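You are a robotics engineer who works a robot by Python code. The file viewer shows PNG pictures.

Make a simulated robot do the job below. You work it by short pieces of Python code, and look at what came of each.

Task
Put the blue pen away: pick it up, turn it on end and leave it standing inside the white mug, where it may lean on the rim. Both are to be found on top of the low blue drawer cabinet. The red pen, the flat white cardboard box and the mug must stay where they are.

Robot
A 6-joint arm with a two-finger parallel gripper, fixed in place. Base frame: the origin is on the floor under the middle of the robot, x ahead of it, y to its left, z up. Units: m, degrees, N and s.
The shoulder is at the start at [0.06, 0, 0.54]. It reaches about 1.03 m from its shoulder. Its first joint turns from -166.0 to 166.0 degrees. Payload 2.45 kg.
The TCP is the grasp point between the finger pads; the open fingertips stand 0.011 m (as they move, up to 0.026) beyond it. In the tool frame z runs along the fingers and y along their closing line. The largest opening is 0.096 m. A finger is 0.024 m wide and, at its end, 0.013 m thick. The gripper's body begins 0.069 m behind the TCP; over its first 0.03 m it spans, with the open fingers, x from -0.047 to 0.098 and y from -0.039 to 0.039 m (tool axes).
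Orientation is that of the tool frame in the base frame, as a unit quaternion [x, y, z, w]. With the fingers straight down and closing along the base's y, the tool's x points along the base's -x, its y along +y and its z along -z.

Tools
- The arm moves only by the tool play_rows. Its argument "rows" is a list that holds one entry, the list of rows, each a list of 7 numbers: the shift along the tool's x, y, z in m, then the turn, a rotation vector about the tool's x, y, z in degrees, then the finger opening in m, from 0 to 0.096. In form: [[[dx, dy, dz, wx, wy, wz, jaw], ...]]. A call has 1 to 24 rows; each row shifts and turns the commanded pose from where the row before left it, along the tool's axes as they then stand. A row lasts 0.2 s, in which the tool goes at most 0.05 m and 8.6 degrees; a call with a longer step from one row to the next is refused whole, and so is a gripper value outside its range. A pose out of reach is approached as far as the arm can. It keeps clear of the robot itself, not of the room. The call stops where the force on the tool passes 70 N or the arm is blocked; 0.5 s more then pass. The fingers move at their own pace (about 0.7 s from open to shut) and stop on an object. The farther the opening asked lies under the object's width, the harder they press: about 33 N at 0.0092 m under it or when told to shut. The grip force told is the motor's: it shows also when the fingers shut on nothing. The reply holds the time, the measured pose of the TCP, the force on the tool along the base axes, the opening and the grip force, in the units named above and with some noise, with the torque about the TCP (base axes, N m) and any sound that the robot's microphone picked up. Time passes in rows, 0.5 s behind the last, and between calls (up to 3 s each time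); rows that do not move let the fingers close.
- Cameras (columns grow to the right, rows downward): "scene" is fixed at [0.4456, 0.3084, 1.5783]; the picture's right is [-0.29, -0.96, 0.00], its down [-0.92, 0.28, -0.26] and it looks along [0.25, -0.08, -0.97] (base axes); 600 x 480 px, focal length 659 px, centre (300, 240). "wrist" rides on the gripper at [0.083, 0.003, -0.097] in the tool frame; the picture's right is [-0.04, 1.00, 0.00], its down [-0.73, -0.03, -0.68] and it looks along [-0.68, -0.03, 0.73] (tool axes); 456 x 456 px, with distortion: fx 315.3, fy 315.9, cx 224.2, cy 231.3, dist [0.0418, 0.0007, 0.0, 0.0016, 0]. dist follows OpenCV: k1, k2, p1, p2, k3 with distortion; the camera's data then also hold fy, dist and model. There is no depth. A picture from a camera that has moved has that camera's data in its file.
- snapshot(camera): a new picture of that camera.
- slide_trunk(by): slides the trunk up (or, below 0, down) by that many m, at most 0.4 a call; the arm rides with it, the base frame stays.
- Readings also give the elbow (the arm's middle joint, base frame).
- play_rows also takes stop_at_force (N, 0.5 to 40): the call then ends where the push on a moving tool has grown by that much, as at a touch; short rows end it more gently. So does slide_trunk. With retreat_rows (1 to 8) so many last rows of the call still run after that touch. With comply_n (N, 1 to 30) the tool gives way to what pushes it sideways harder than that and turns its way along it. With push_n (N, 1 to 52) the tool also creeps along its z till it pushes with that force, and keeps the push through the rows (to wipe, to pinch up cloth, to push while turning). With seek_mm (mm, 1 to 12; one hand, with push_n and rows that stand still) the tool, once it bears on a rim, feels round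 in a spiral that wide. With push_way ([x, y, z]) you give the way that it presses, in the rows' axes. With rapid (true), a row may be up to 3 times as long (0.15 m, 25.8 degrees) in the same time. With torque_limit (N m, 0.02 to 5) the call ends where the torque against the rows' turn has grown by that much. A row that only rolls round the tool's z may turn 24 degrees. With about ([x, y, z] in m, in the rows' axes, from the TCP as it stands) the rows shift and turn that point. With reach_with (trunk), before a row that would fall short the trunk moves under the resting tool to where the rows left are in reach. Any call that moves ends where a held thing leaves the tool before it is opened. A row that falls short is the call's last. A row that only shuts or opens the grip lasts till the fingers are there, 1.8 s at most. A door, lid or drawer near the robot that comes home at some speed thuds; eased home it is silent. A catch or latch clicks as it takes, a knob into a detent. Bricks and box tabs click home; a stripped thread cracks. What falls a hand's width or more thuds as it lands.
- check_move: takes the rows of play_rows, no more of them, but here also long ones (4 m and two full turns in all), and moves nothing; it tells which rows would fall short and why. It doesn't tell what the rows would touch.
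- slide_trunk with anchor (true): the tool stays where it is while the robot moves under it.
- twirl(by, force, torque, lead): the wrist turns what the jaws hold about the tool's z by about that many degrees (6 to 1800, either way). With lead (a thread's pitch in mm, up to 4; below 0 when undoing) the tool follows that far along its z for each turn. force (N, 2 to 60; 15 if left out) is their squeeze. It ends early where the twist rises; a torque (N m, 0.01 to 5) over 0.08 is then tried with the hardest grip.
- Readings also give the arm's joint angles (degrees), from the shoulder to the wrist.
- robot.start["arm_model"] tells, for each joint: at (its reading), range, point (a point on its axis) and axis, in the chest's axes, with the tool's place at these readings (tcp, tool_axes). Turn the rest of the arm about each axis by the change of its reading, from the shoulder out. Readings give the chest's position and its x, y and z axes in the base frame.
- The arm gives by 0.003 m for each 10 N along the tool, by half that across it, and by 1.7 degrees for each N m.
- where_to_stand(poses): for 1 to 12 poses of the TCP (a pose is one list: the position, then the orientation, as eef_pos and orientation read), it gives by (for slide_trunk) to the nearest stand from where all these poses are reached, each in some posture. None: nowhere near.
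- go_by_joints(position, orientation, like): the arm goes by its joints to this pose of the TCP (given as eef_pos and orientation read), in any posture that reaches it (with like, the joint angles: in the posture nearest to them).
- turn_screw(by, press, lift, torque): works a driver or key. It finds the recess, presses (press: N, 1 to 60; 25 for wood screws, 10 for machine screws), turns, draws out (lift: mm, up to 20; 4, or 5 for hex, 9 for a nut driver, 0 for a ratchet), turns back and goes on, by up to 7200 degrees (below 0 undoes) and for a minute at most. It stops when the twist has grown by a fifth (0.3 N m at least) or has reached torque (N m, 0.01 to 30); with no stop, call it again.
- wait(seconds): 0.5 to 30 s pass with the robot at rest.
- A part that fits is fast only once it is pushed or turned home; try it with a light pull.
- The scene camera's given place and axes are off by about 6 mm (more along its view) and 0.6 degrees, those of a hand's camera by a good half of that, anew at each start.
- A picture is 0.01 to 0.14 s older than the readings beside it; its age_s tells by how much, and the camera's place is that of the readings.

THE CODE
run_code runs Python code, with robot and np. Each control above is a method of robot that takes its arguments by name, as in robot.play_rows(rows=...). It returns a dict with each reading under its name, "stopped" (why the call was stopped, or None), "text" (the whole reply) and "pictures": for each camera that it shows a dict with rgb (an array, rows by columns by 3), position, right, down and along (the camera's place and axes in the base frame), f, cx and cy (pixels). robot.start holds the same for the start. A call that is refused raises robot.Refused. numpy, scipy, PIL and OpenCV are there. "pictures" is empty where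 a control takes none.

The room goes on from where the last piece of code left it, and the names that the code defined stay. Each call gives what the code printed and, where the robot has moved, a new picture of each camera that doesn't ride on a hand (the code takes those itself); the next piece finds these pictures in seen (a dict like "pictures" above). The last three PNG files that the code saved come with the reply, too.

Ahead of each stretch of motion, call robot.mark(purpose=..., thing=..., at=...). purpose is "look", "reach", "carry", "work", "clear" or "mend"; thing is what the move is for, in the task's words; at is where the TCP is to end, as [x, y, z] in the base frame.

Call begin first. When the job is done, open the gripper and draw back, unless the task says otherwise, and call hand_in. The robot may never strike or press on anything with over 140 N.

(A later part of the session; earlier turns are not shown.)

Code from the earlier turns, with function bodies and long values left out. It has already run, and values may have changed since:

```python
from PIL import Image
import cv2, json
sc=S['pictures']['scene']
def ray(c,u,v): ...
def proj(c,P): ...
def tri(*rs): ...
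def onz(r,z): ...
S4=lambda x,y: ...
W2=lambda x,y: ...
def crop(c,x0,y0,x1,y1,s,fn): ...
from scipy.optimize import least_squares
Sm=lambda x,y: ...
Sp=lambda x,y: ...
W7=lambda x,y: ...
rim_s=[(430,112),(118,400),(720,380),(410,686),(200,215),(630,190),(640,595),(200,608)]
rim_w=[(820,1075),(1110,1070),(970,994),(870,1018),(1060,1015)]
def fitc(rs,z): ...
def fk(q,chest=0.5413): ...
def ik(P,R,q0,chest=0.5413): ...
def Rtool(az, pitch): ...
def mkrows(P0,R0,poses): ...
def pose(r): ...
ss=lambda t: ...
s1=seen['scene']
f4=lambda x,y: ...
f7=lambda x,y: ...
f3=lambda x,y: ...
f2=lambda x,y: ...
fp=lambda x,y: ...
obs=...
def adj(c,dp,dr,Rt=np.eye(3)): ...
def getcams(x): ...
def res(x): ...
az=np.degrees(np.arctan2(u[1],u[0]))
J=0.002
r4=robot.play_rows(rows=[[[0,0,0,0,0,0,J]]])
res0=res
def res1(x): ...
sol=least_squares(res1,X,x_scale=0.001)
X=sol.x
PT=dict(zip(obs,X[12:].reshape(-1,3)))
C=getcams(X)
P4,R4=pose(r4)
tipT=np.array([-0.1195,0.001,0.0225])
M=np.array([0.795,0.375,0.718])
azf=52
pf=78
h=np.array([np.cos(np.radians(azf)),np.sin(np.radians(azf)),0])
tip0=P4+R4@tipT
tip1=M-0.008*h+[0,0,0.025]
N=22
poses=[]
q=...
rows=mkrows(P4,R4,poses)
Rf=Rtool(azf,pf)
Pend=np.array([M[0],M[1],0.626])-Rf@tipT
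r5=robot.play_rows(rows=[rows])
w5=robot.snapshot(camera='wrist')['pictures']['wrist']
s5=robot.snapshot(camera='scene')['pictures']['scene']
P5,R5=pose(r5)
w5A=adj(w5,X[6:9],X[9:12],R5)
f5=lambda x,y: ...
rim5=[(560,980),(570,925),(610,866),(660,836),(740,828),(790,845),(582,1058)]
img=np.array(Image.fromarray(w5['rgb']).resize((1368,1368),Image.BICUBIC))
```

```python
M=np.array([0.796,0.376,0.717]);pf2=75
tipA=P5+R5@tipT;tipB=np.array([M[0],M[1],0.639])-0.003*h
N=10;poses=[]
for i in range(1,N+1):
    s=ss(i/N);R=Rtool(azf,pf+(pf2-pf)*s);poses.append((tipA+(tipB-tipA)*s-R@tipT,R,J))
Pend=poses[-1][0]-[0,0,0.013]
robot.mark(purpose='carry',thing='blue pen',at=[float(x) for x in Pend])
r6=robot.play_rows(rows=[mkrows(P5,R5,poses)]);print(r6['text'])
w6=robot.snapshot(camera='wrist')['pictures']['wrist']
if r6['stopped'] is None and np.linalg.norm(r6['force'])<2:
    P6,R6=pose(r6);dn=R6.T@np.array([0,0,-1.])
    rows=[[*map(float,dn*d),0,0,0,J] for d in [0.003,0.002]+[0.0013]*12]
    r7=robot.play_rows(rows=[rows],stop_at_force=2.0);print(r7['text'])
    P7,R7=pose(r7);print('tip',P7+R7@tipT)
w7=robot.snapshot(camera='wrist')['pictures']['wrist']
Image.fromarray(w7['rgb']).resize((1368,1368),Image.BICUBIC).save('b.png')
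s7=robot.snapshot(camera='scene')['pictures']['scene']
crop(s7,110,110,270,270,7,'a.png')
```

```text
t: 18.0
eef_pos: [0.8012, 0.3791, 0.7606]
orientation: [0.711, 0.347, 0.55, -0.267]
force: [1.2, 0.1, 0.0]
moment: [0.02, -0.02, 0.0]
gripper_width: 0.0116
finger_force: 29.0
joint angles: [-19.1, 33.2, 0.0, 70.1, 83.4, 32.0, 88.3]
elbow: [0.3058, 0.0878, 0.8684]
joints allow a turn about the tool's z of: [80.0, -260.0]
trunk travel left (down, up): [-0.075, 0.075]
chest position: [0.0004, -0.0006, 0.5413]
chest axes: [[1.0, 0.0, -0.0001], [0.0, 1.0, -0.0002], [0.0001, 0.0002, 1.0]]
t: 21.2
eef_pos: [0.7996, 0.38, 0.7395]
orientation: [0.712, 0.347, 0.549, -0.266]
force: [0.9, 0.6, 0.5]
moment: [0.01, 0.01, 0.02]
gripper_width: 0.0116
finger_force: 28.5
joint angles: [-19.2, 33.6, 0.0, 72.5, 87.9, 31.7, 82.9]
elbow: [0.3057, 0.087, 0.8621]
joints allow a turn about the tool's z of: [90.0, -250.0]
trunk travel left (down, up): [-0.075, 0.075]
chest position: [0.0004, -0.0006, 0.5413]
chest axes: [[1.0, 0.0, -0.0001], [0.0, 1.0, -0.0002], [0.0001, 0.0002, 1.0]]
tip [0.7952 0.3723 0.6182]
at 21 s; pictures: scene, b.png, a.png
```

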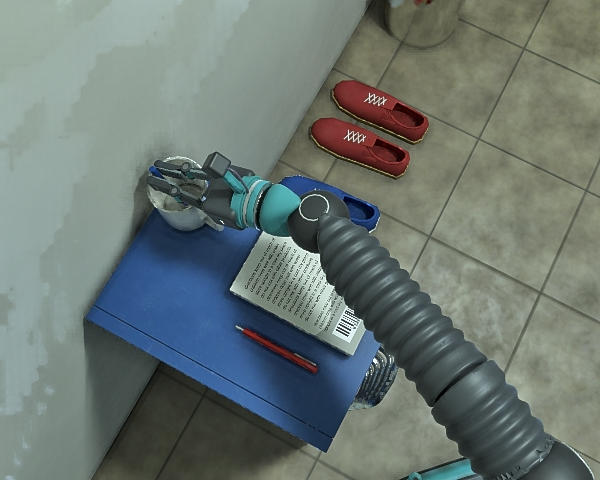

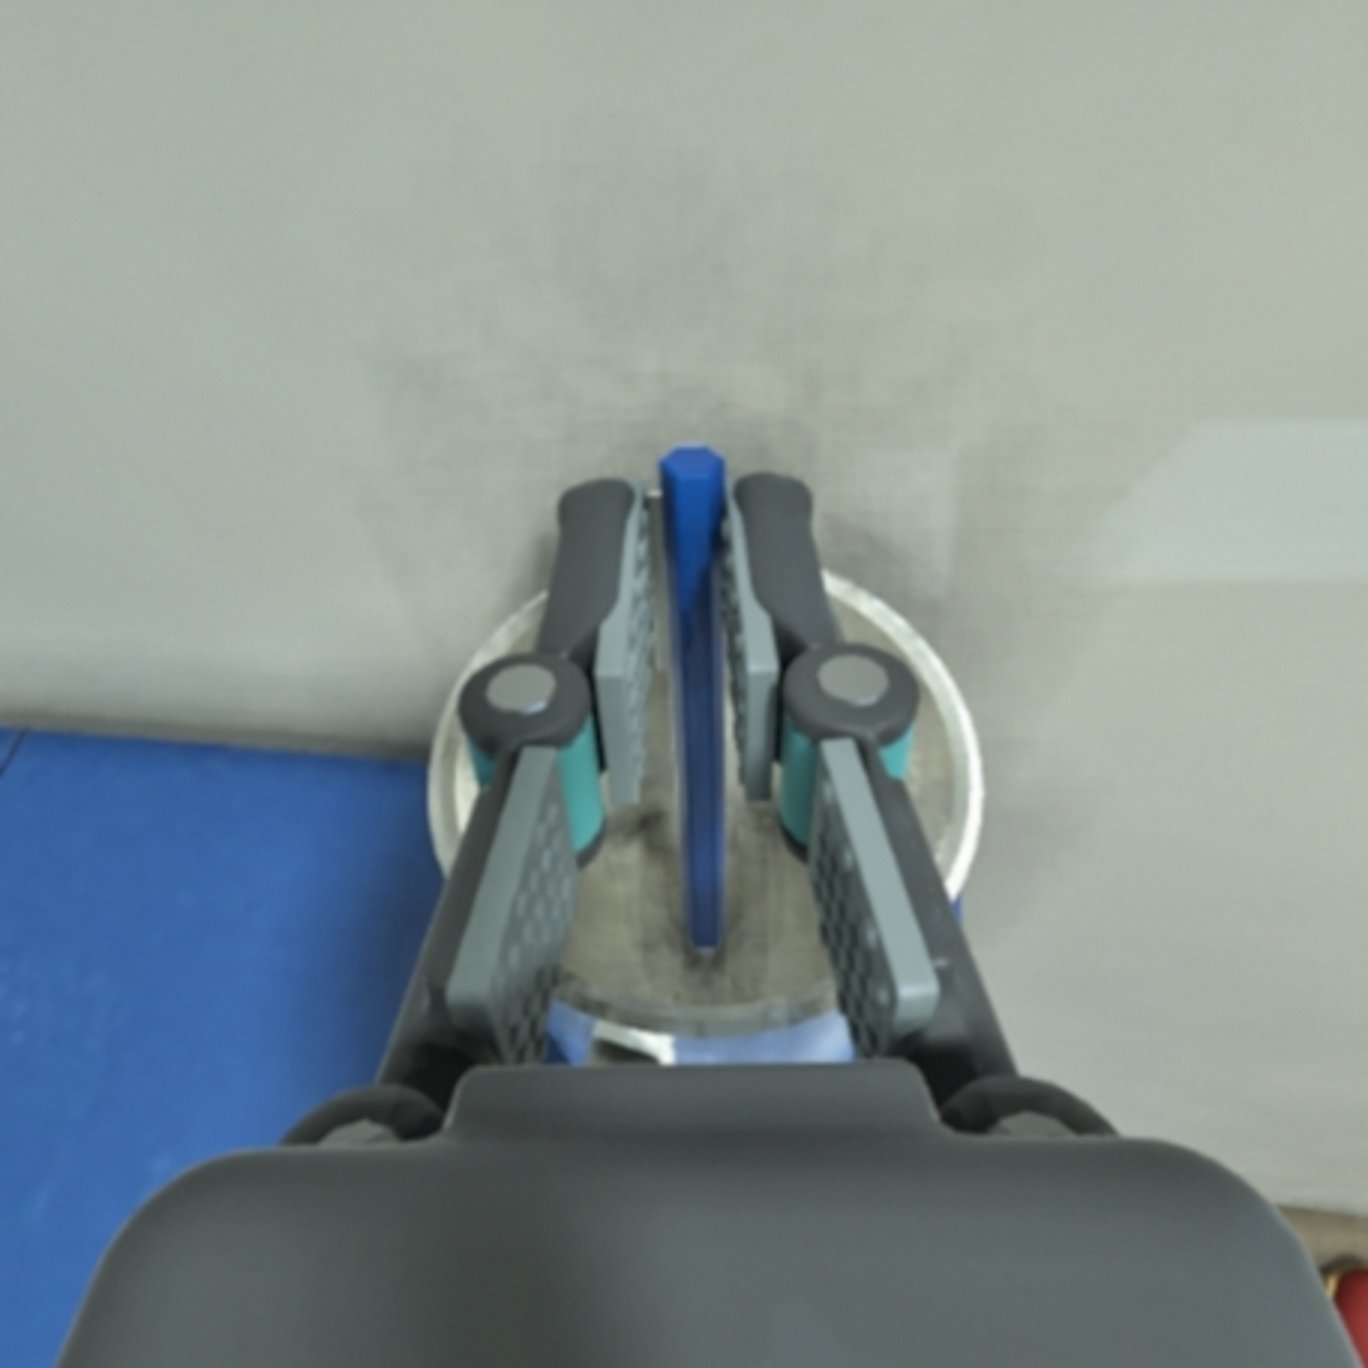

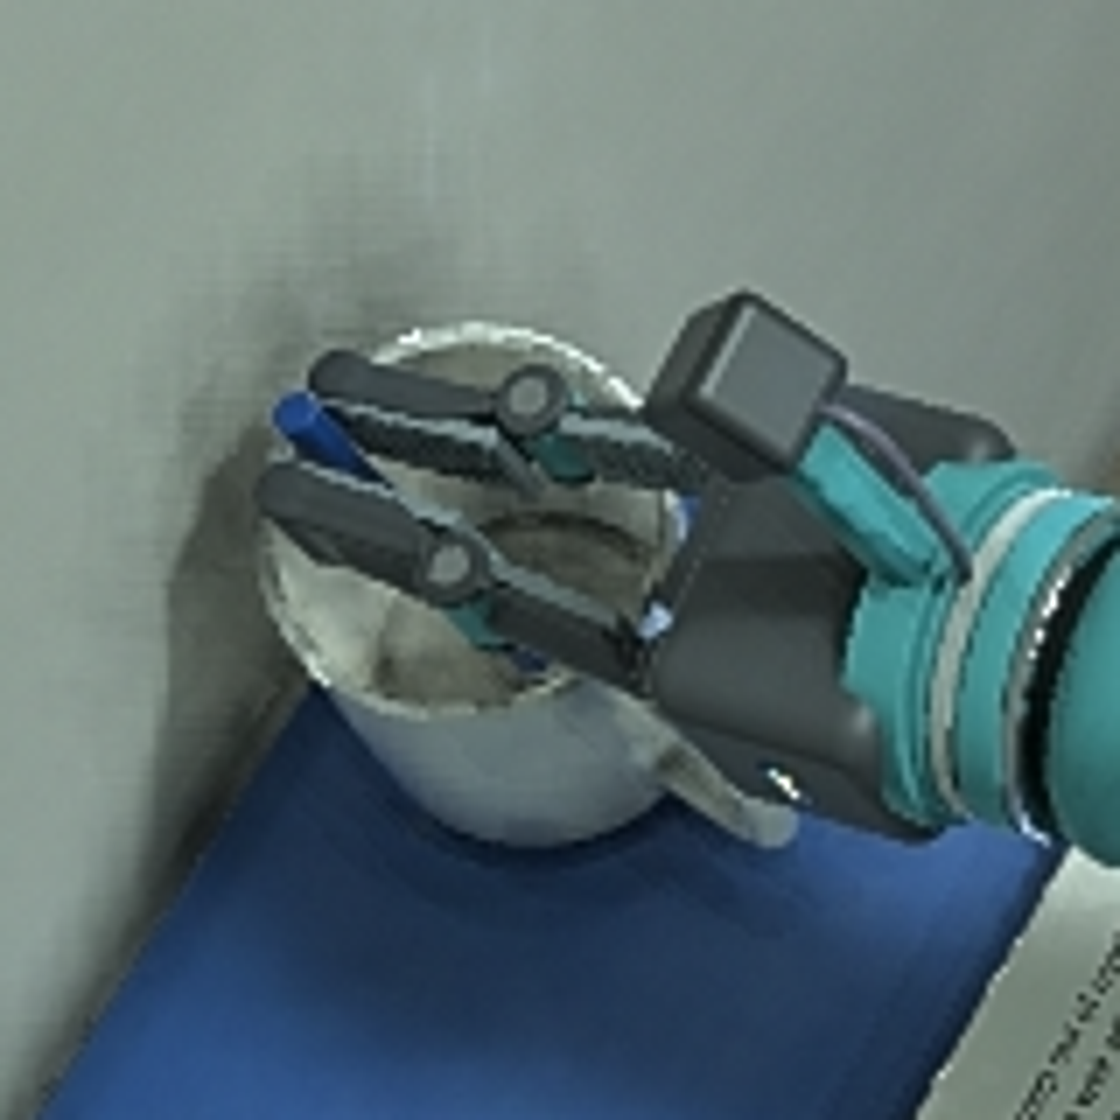

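```python
ims=[Image.fromarray(w['rgb']).crop((210,295,260,345)).resize((500,500),Image.BICUBIC) for w in (w5,w6,w7)]
o=Image.new('RGB',(1500,500))
for i,m in enumerate(ims):o.paste(m,(500*i,0))
o.save('b.png')
w7A=adj(w7,X[6:9],X[9:12],R7)
rim7=[(427,790),(450,690),(500,620),(545,590),(830,570),(910,620),(965,700),(985,790),(965,895),(440,870),(700,1035),(600,1020),(800,1022)]
for z in [0.71,0.715,0.72]: print(z,fitc([ray(w7A,*f3(*p)) for p in rim7],z))
for x in [-0.1195,-0.115,-0.11,-0.105]: print(x,(proj(w7A,P7+R7@[x,0,0.022])-[210,295])*10,(P7+R7@[x,0,0.022]))
print('finger low corner',P7+R7@[-0.0115,0.015,0.026])
```

```text
0.71 (array([0.7985, 0.3804, 0.0446]), np.float64(0.0007218696319516785))
0.715 (array([0.7968, 0.3782, 0.043 ]), np.float64(0.0006949825666278941))
0.72 (array([0.795 , 0.376 , 0.0413]), np.float64(0.0006680955011831649))
-0.1195 [279.4701 294.2981] [0.7941 0.3726 0.6183]
-0.115 [278.5836 259.4478] [0.7948 0.3735 0.6227]
-0.11 [277.5735 219.6289] [0.7956 0.3745 0.6275]
-0.105 [276.5361 178.6039] [0.7964 0.3755 0.6324]
finger low corner [0.8251 0.3882 0.7218]
at 21 s; pictures: b.png
```

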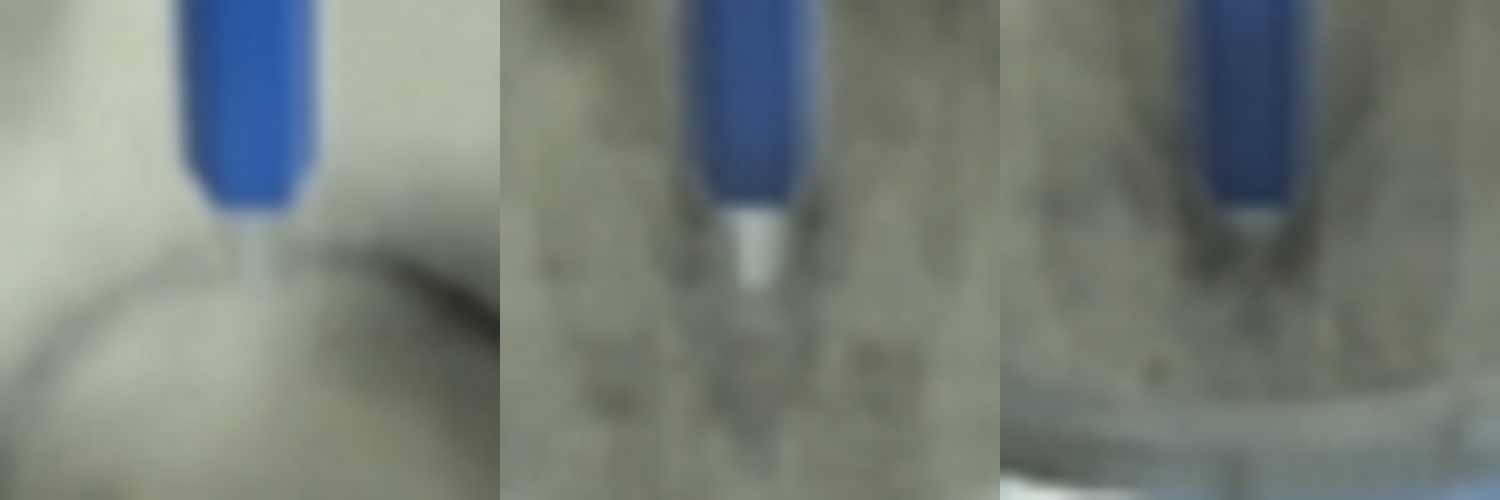

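```python
Pclear=P7-0.11*h+[0,0,0.10]
robot.mark(purpose='clear',thing='blue pen',at=[float(x) for x in Pclear])
r8=robot.play_rows(rows=[[[0,0,0,0,0,0,0.032]]]);print(r8['text'])
w8=robot.snapshot(camera='wrist')['pictures']['wrist']
crop(w8,120,120,350,370,5,'b.png')
s8=robot.snapshot(camera='scene')['pictures']['scene']
crop(s8,110,110,270,270,6,'a.png')
```

```text
t: 22.0
eef_pos: [0.7997, 0.3802, 0.7393]
orientation: [0.712, 0.348, 0.549, -0.266]
force: [0.1, 0.6, 0.7]
mean force: [-0.14, 0.03, -0.14]
moment: [0.01, 0.02, 0.01]
gripper_width: 0.0318
finger_force: 0.0
joint angles: [-19.2, 33.6, 0.0, 72.5, 87.9, 31.7, 82.9]
elbow: [0.3057, 0.087, 0.8621]
joints allow a turn about the tool's z of: [90.0, -250.0]
trunk travel left (down, up): [-0.075, 0.075]
chest position: [0.0004, -0.0006, 0.5413]
chest axes: [[1.0, 0.0, -0.0001], [0.0, 1.0, -0.0002], [0.0001, 0.0002, 1.0]]
at 22 s; pictures: scene, b.png, a.png
```

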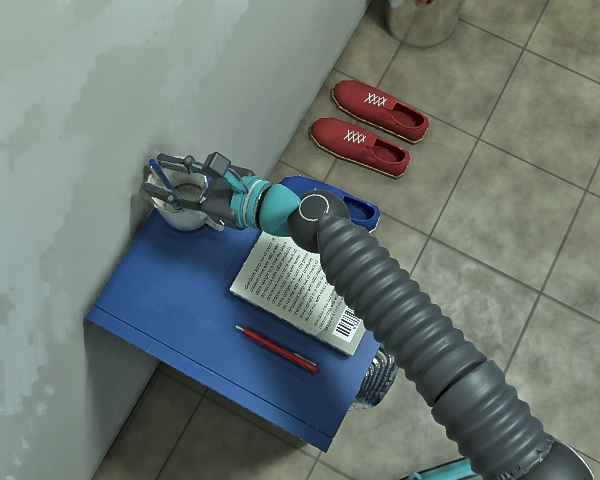

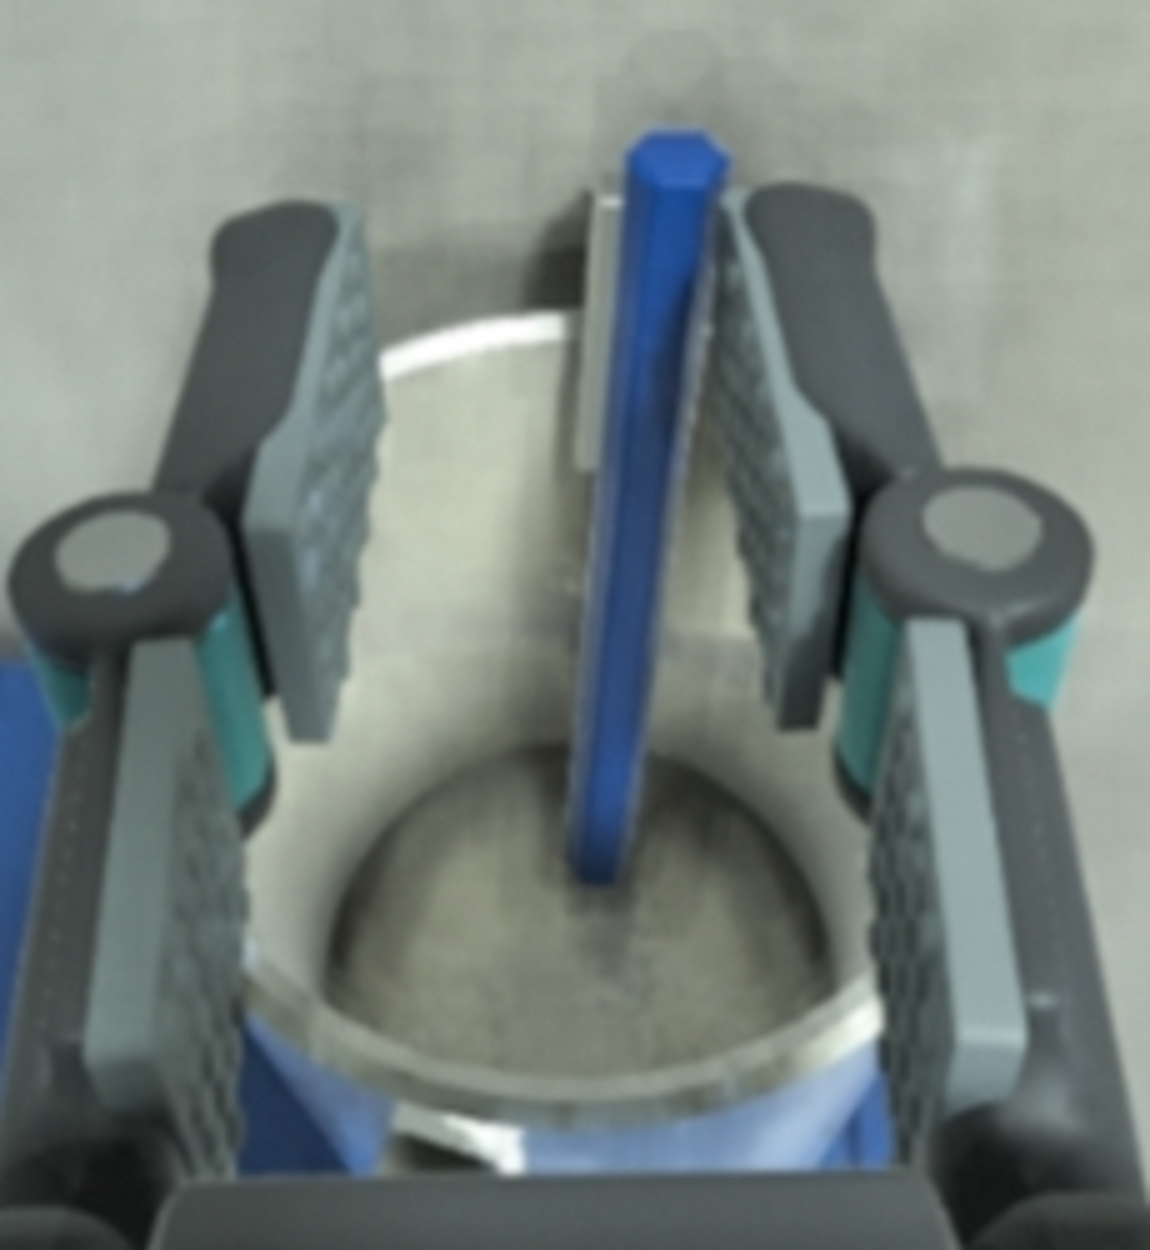

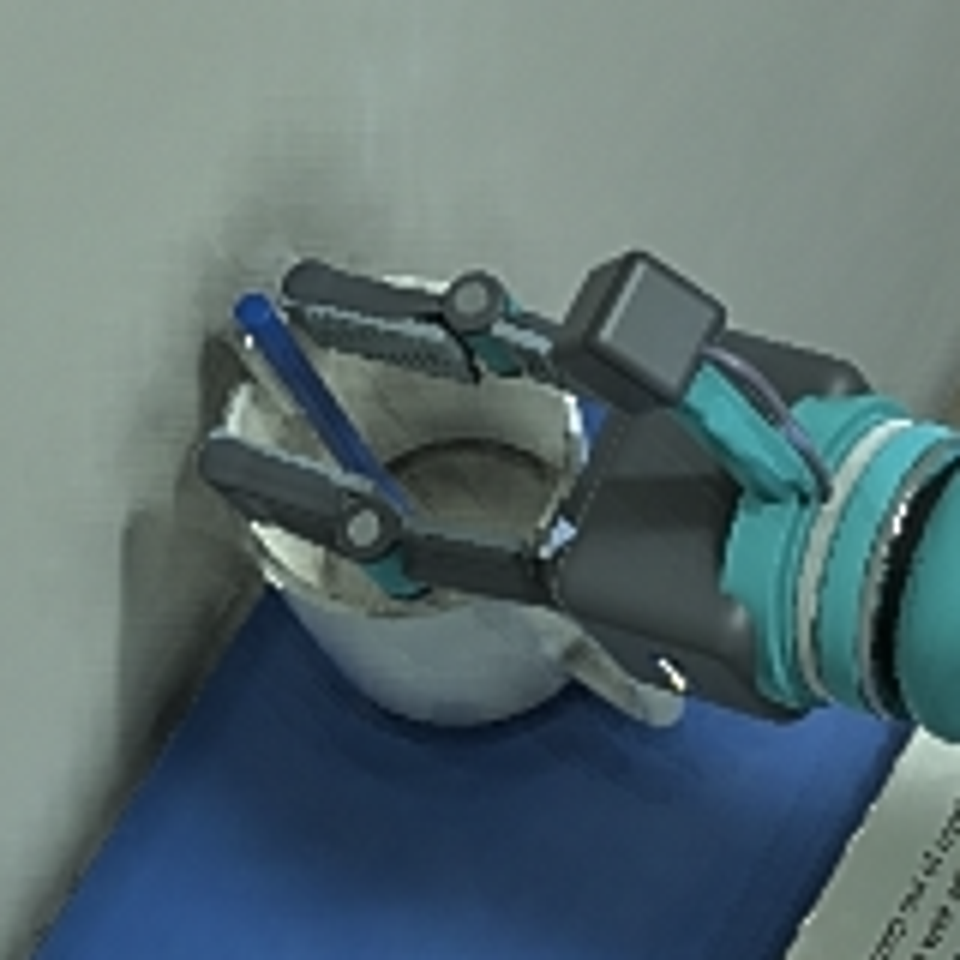

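```python
P8,R8=pose(r8);N=9;poses=[]
for i in range(1,N+1):
    s=ss(i/N);poses.append((P8+(Pclear-P8)*s,R8,0.04+(0.096-0.04)*min(1,(i-1)/6)))
r9=robot.play_rows(rows=[mkrows(P8,R8,poses)]);print(r9['text'])
w9=robot.snapshot(camera='wrist')['pictures']['wrist']
Image.fromarray(w9['rgb']).resize((1140,1140),Image.BICUBIC).save('b.png')
s9=robot.snapshot(camera='scene')['pictures']['scene']
crop(s9,110,110,270,270,6,'a.png')
Image.fromarray(np.hstack([sc['rgb'][130:470,70:430],s9['rgb'][130:470,70:430]])).resize((1440,680),Image.BICUBIC).save('c.png')
```

```text
t: 24.2
eef_pos: [0.7327, 0.2929, 0.8394]
orientation: [0.714, 0.346, 0.547, -0.266]
force: [0.2, -0.7, -0.5]
moment: [-0.01, 0.02, -0.02]
gripper_width: 0.0956
finger_force: 0.0
joint angles: [-12.9, 18.4, 0.0, 81.1, 77.8, 38.5, 93.8]
elbow: [0.2241, 0.0396, 0.9221]
joints allow a turn about the tool's z of: [80.0, -260.0]
trunk travel left (down, up): [-0.075, 0.075]
chest position: [0.0003, -0.0006, 0.5413]
chest axes: [[1.0, 0.0, -0.0001], [0.0, 1.0, -0.0001], [0.0001, 0.0001, 1.0]]
at 24 s; pictures: scene, b.png, a.png, c.png
```

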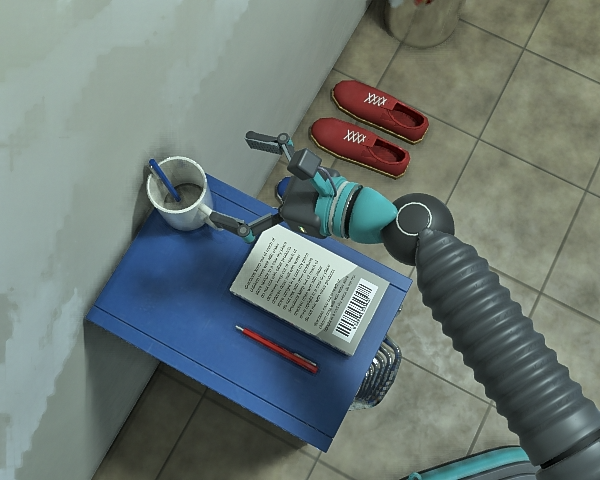

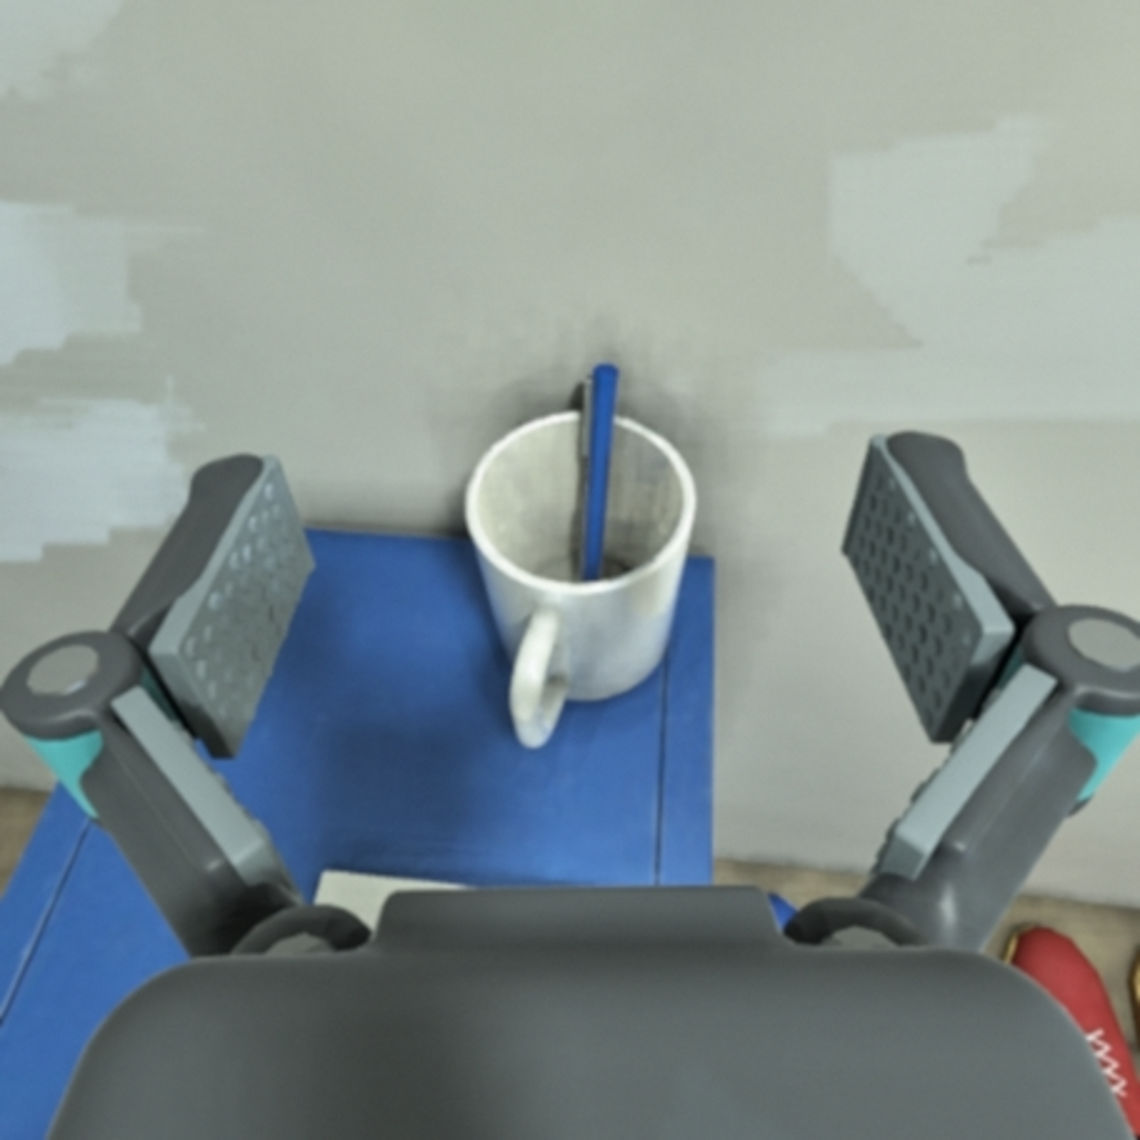

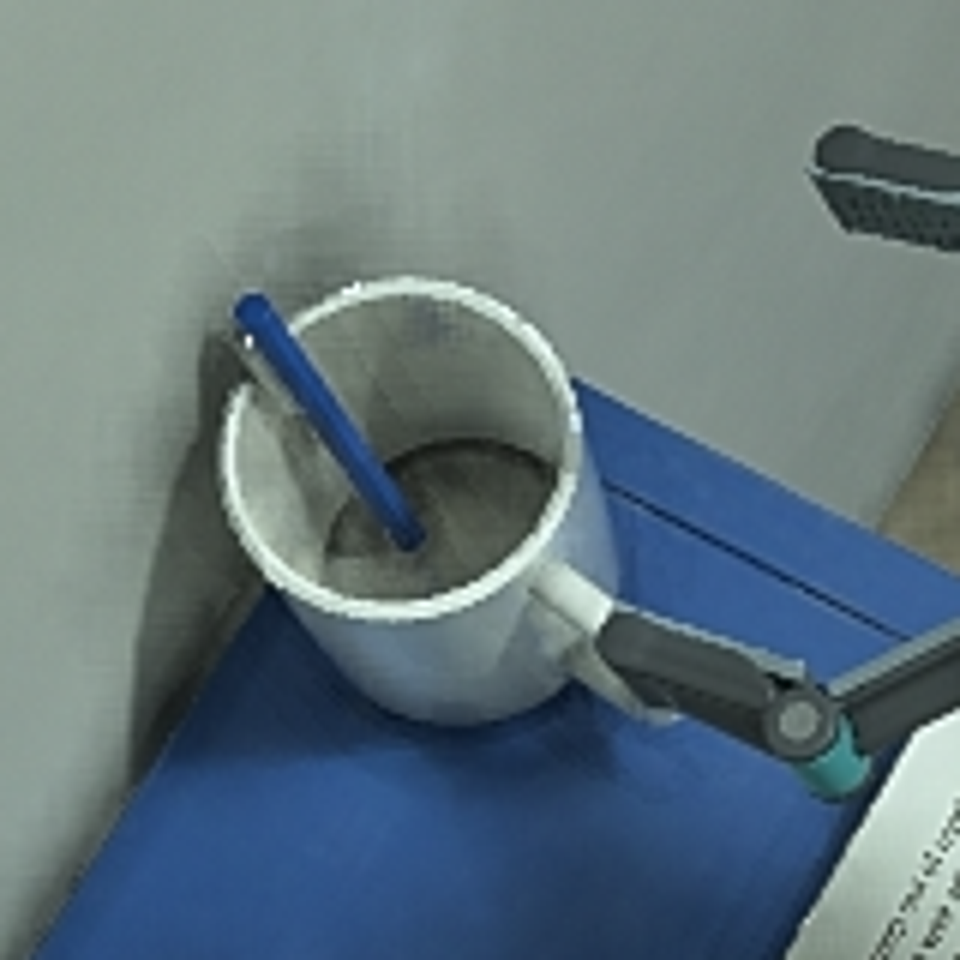

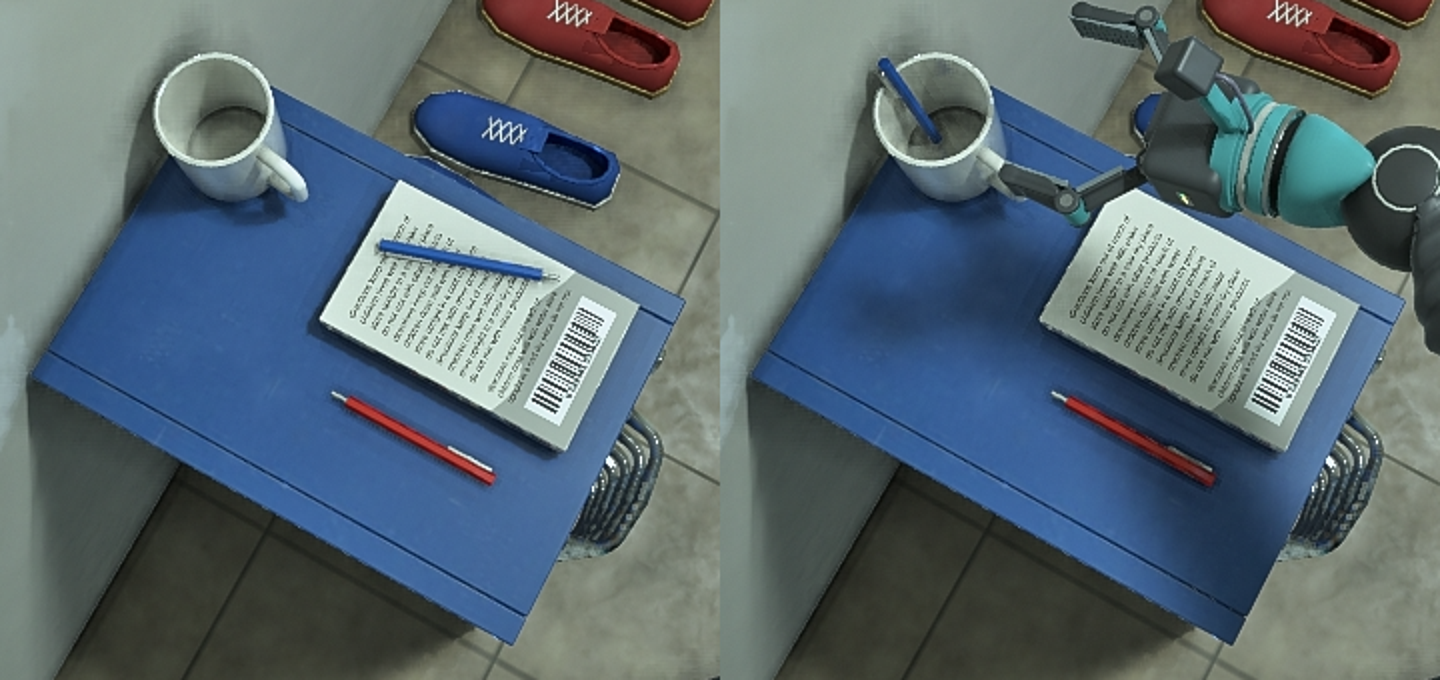

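```python
P9,R9=pose(r9);w9A=adj(w9,X[6:9],X[9:12],R9);f6=lambda x,y:(x/6+110,y/6+110)
top,e=tri(ray(C['s'],*f6(251,308)),ray(w9A,605/2.5,371/2.5));lo=onz(ray(C['s'],*f6(411,538)),0.628)
d=top-lo;print(top,e,lo,np.linalg.norm(d),'lean',np.degrees(np.arccos(d[2]/np.linalg.norm(d))))
o=Image.new('RGB',(1100,1500))
for i,c in enumerate([sc,s5,s9]): o.paste(Image.fromarray(c['rgb']).crop((225,325,335,375)).resize((1100,500),Image.BICUBIC),(0,500*i))
o.save('a.png')
for c in [sc,s1,s5,s7,s9]:
    a=c['rgb'][315:385,225:335].astype(int);m=(a[...,0]>a[...,1]+40)&(a[...,0]>a[...,2]+30);yy,xx=np.nonzero(m);print(m.sum(),xx.mean().round(2),yy.mean().round(2),np.polyfit(xx,yy,1))
```

```text
[0.8252 0.3971 0.7458] [0.0001, 0.0001] [0.8066 0.3855 0.628 ] 0.11979758167864878 lean 10.537043192764393
491 54.55 34.7 [0.543  5.0853]
494 54.56 34.69 [0.5429 5.068 ]
456 55.45 35.33 [0.5406 5.3546]
428 54.05 34.68 [0.5513 4.8852]
454 53.29 34.1 [0.5517 4.7025]
at 24 s; pictures: a.png
```

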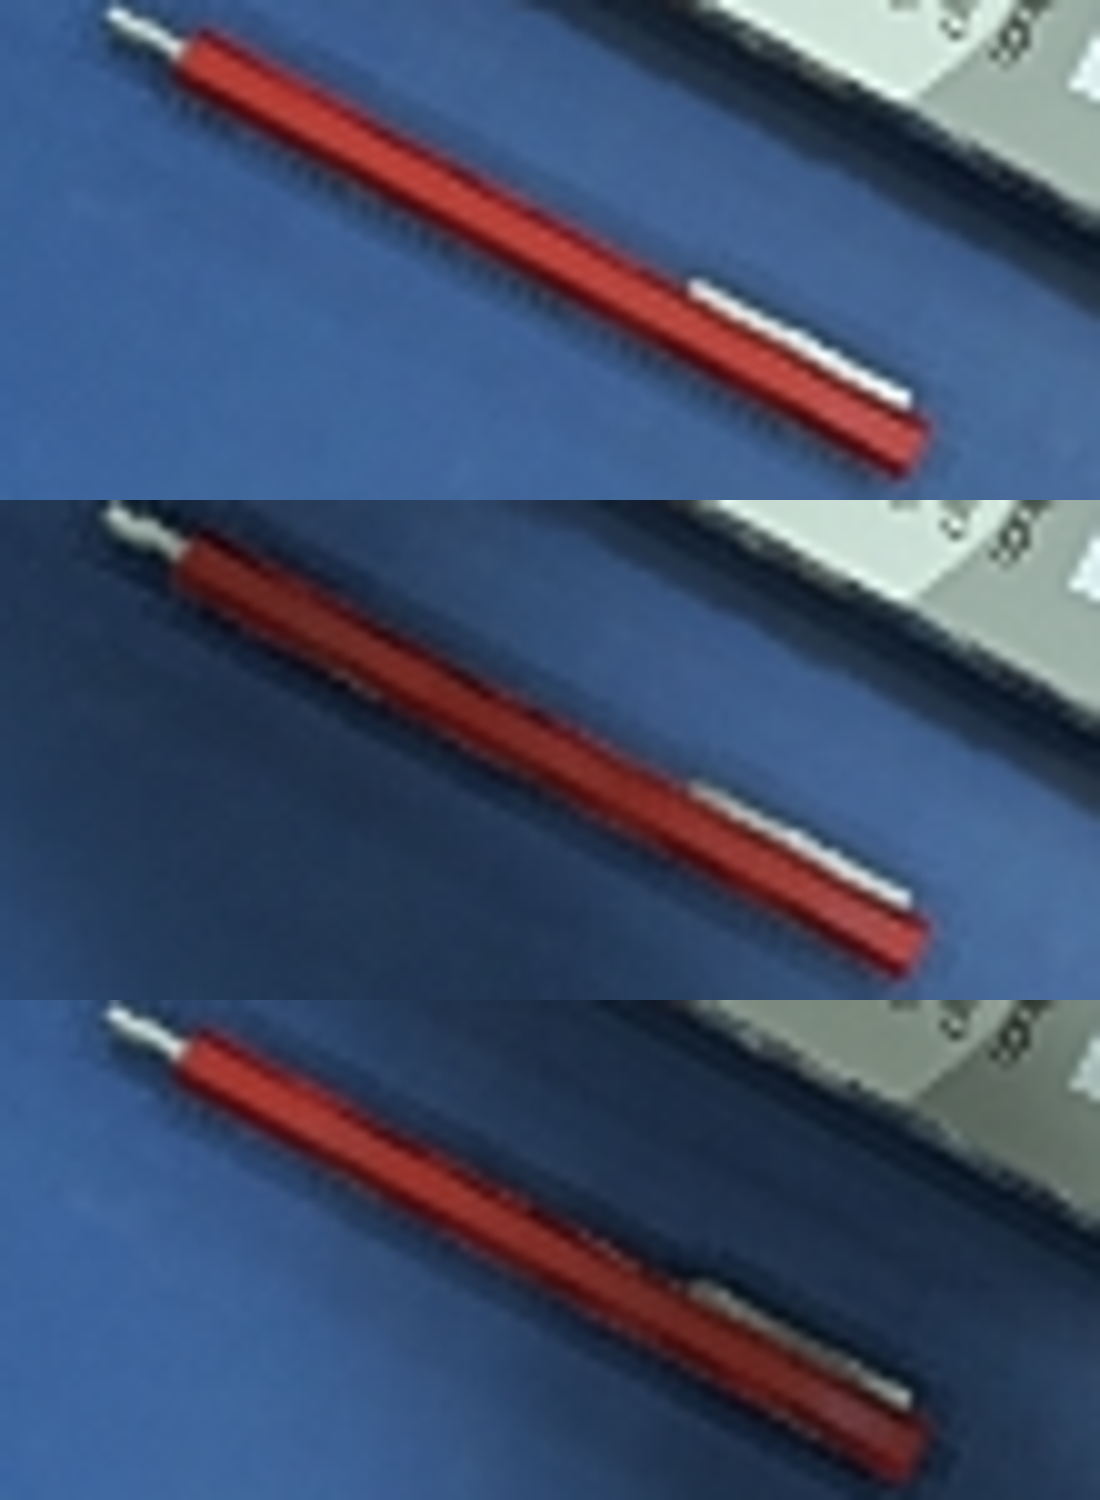

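Request:
hand_in()

```text
Handed in.
```

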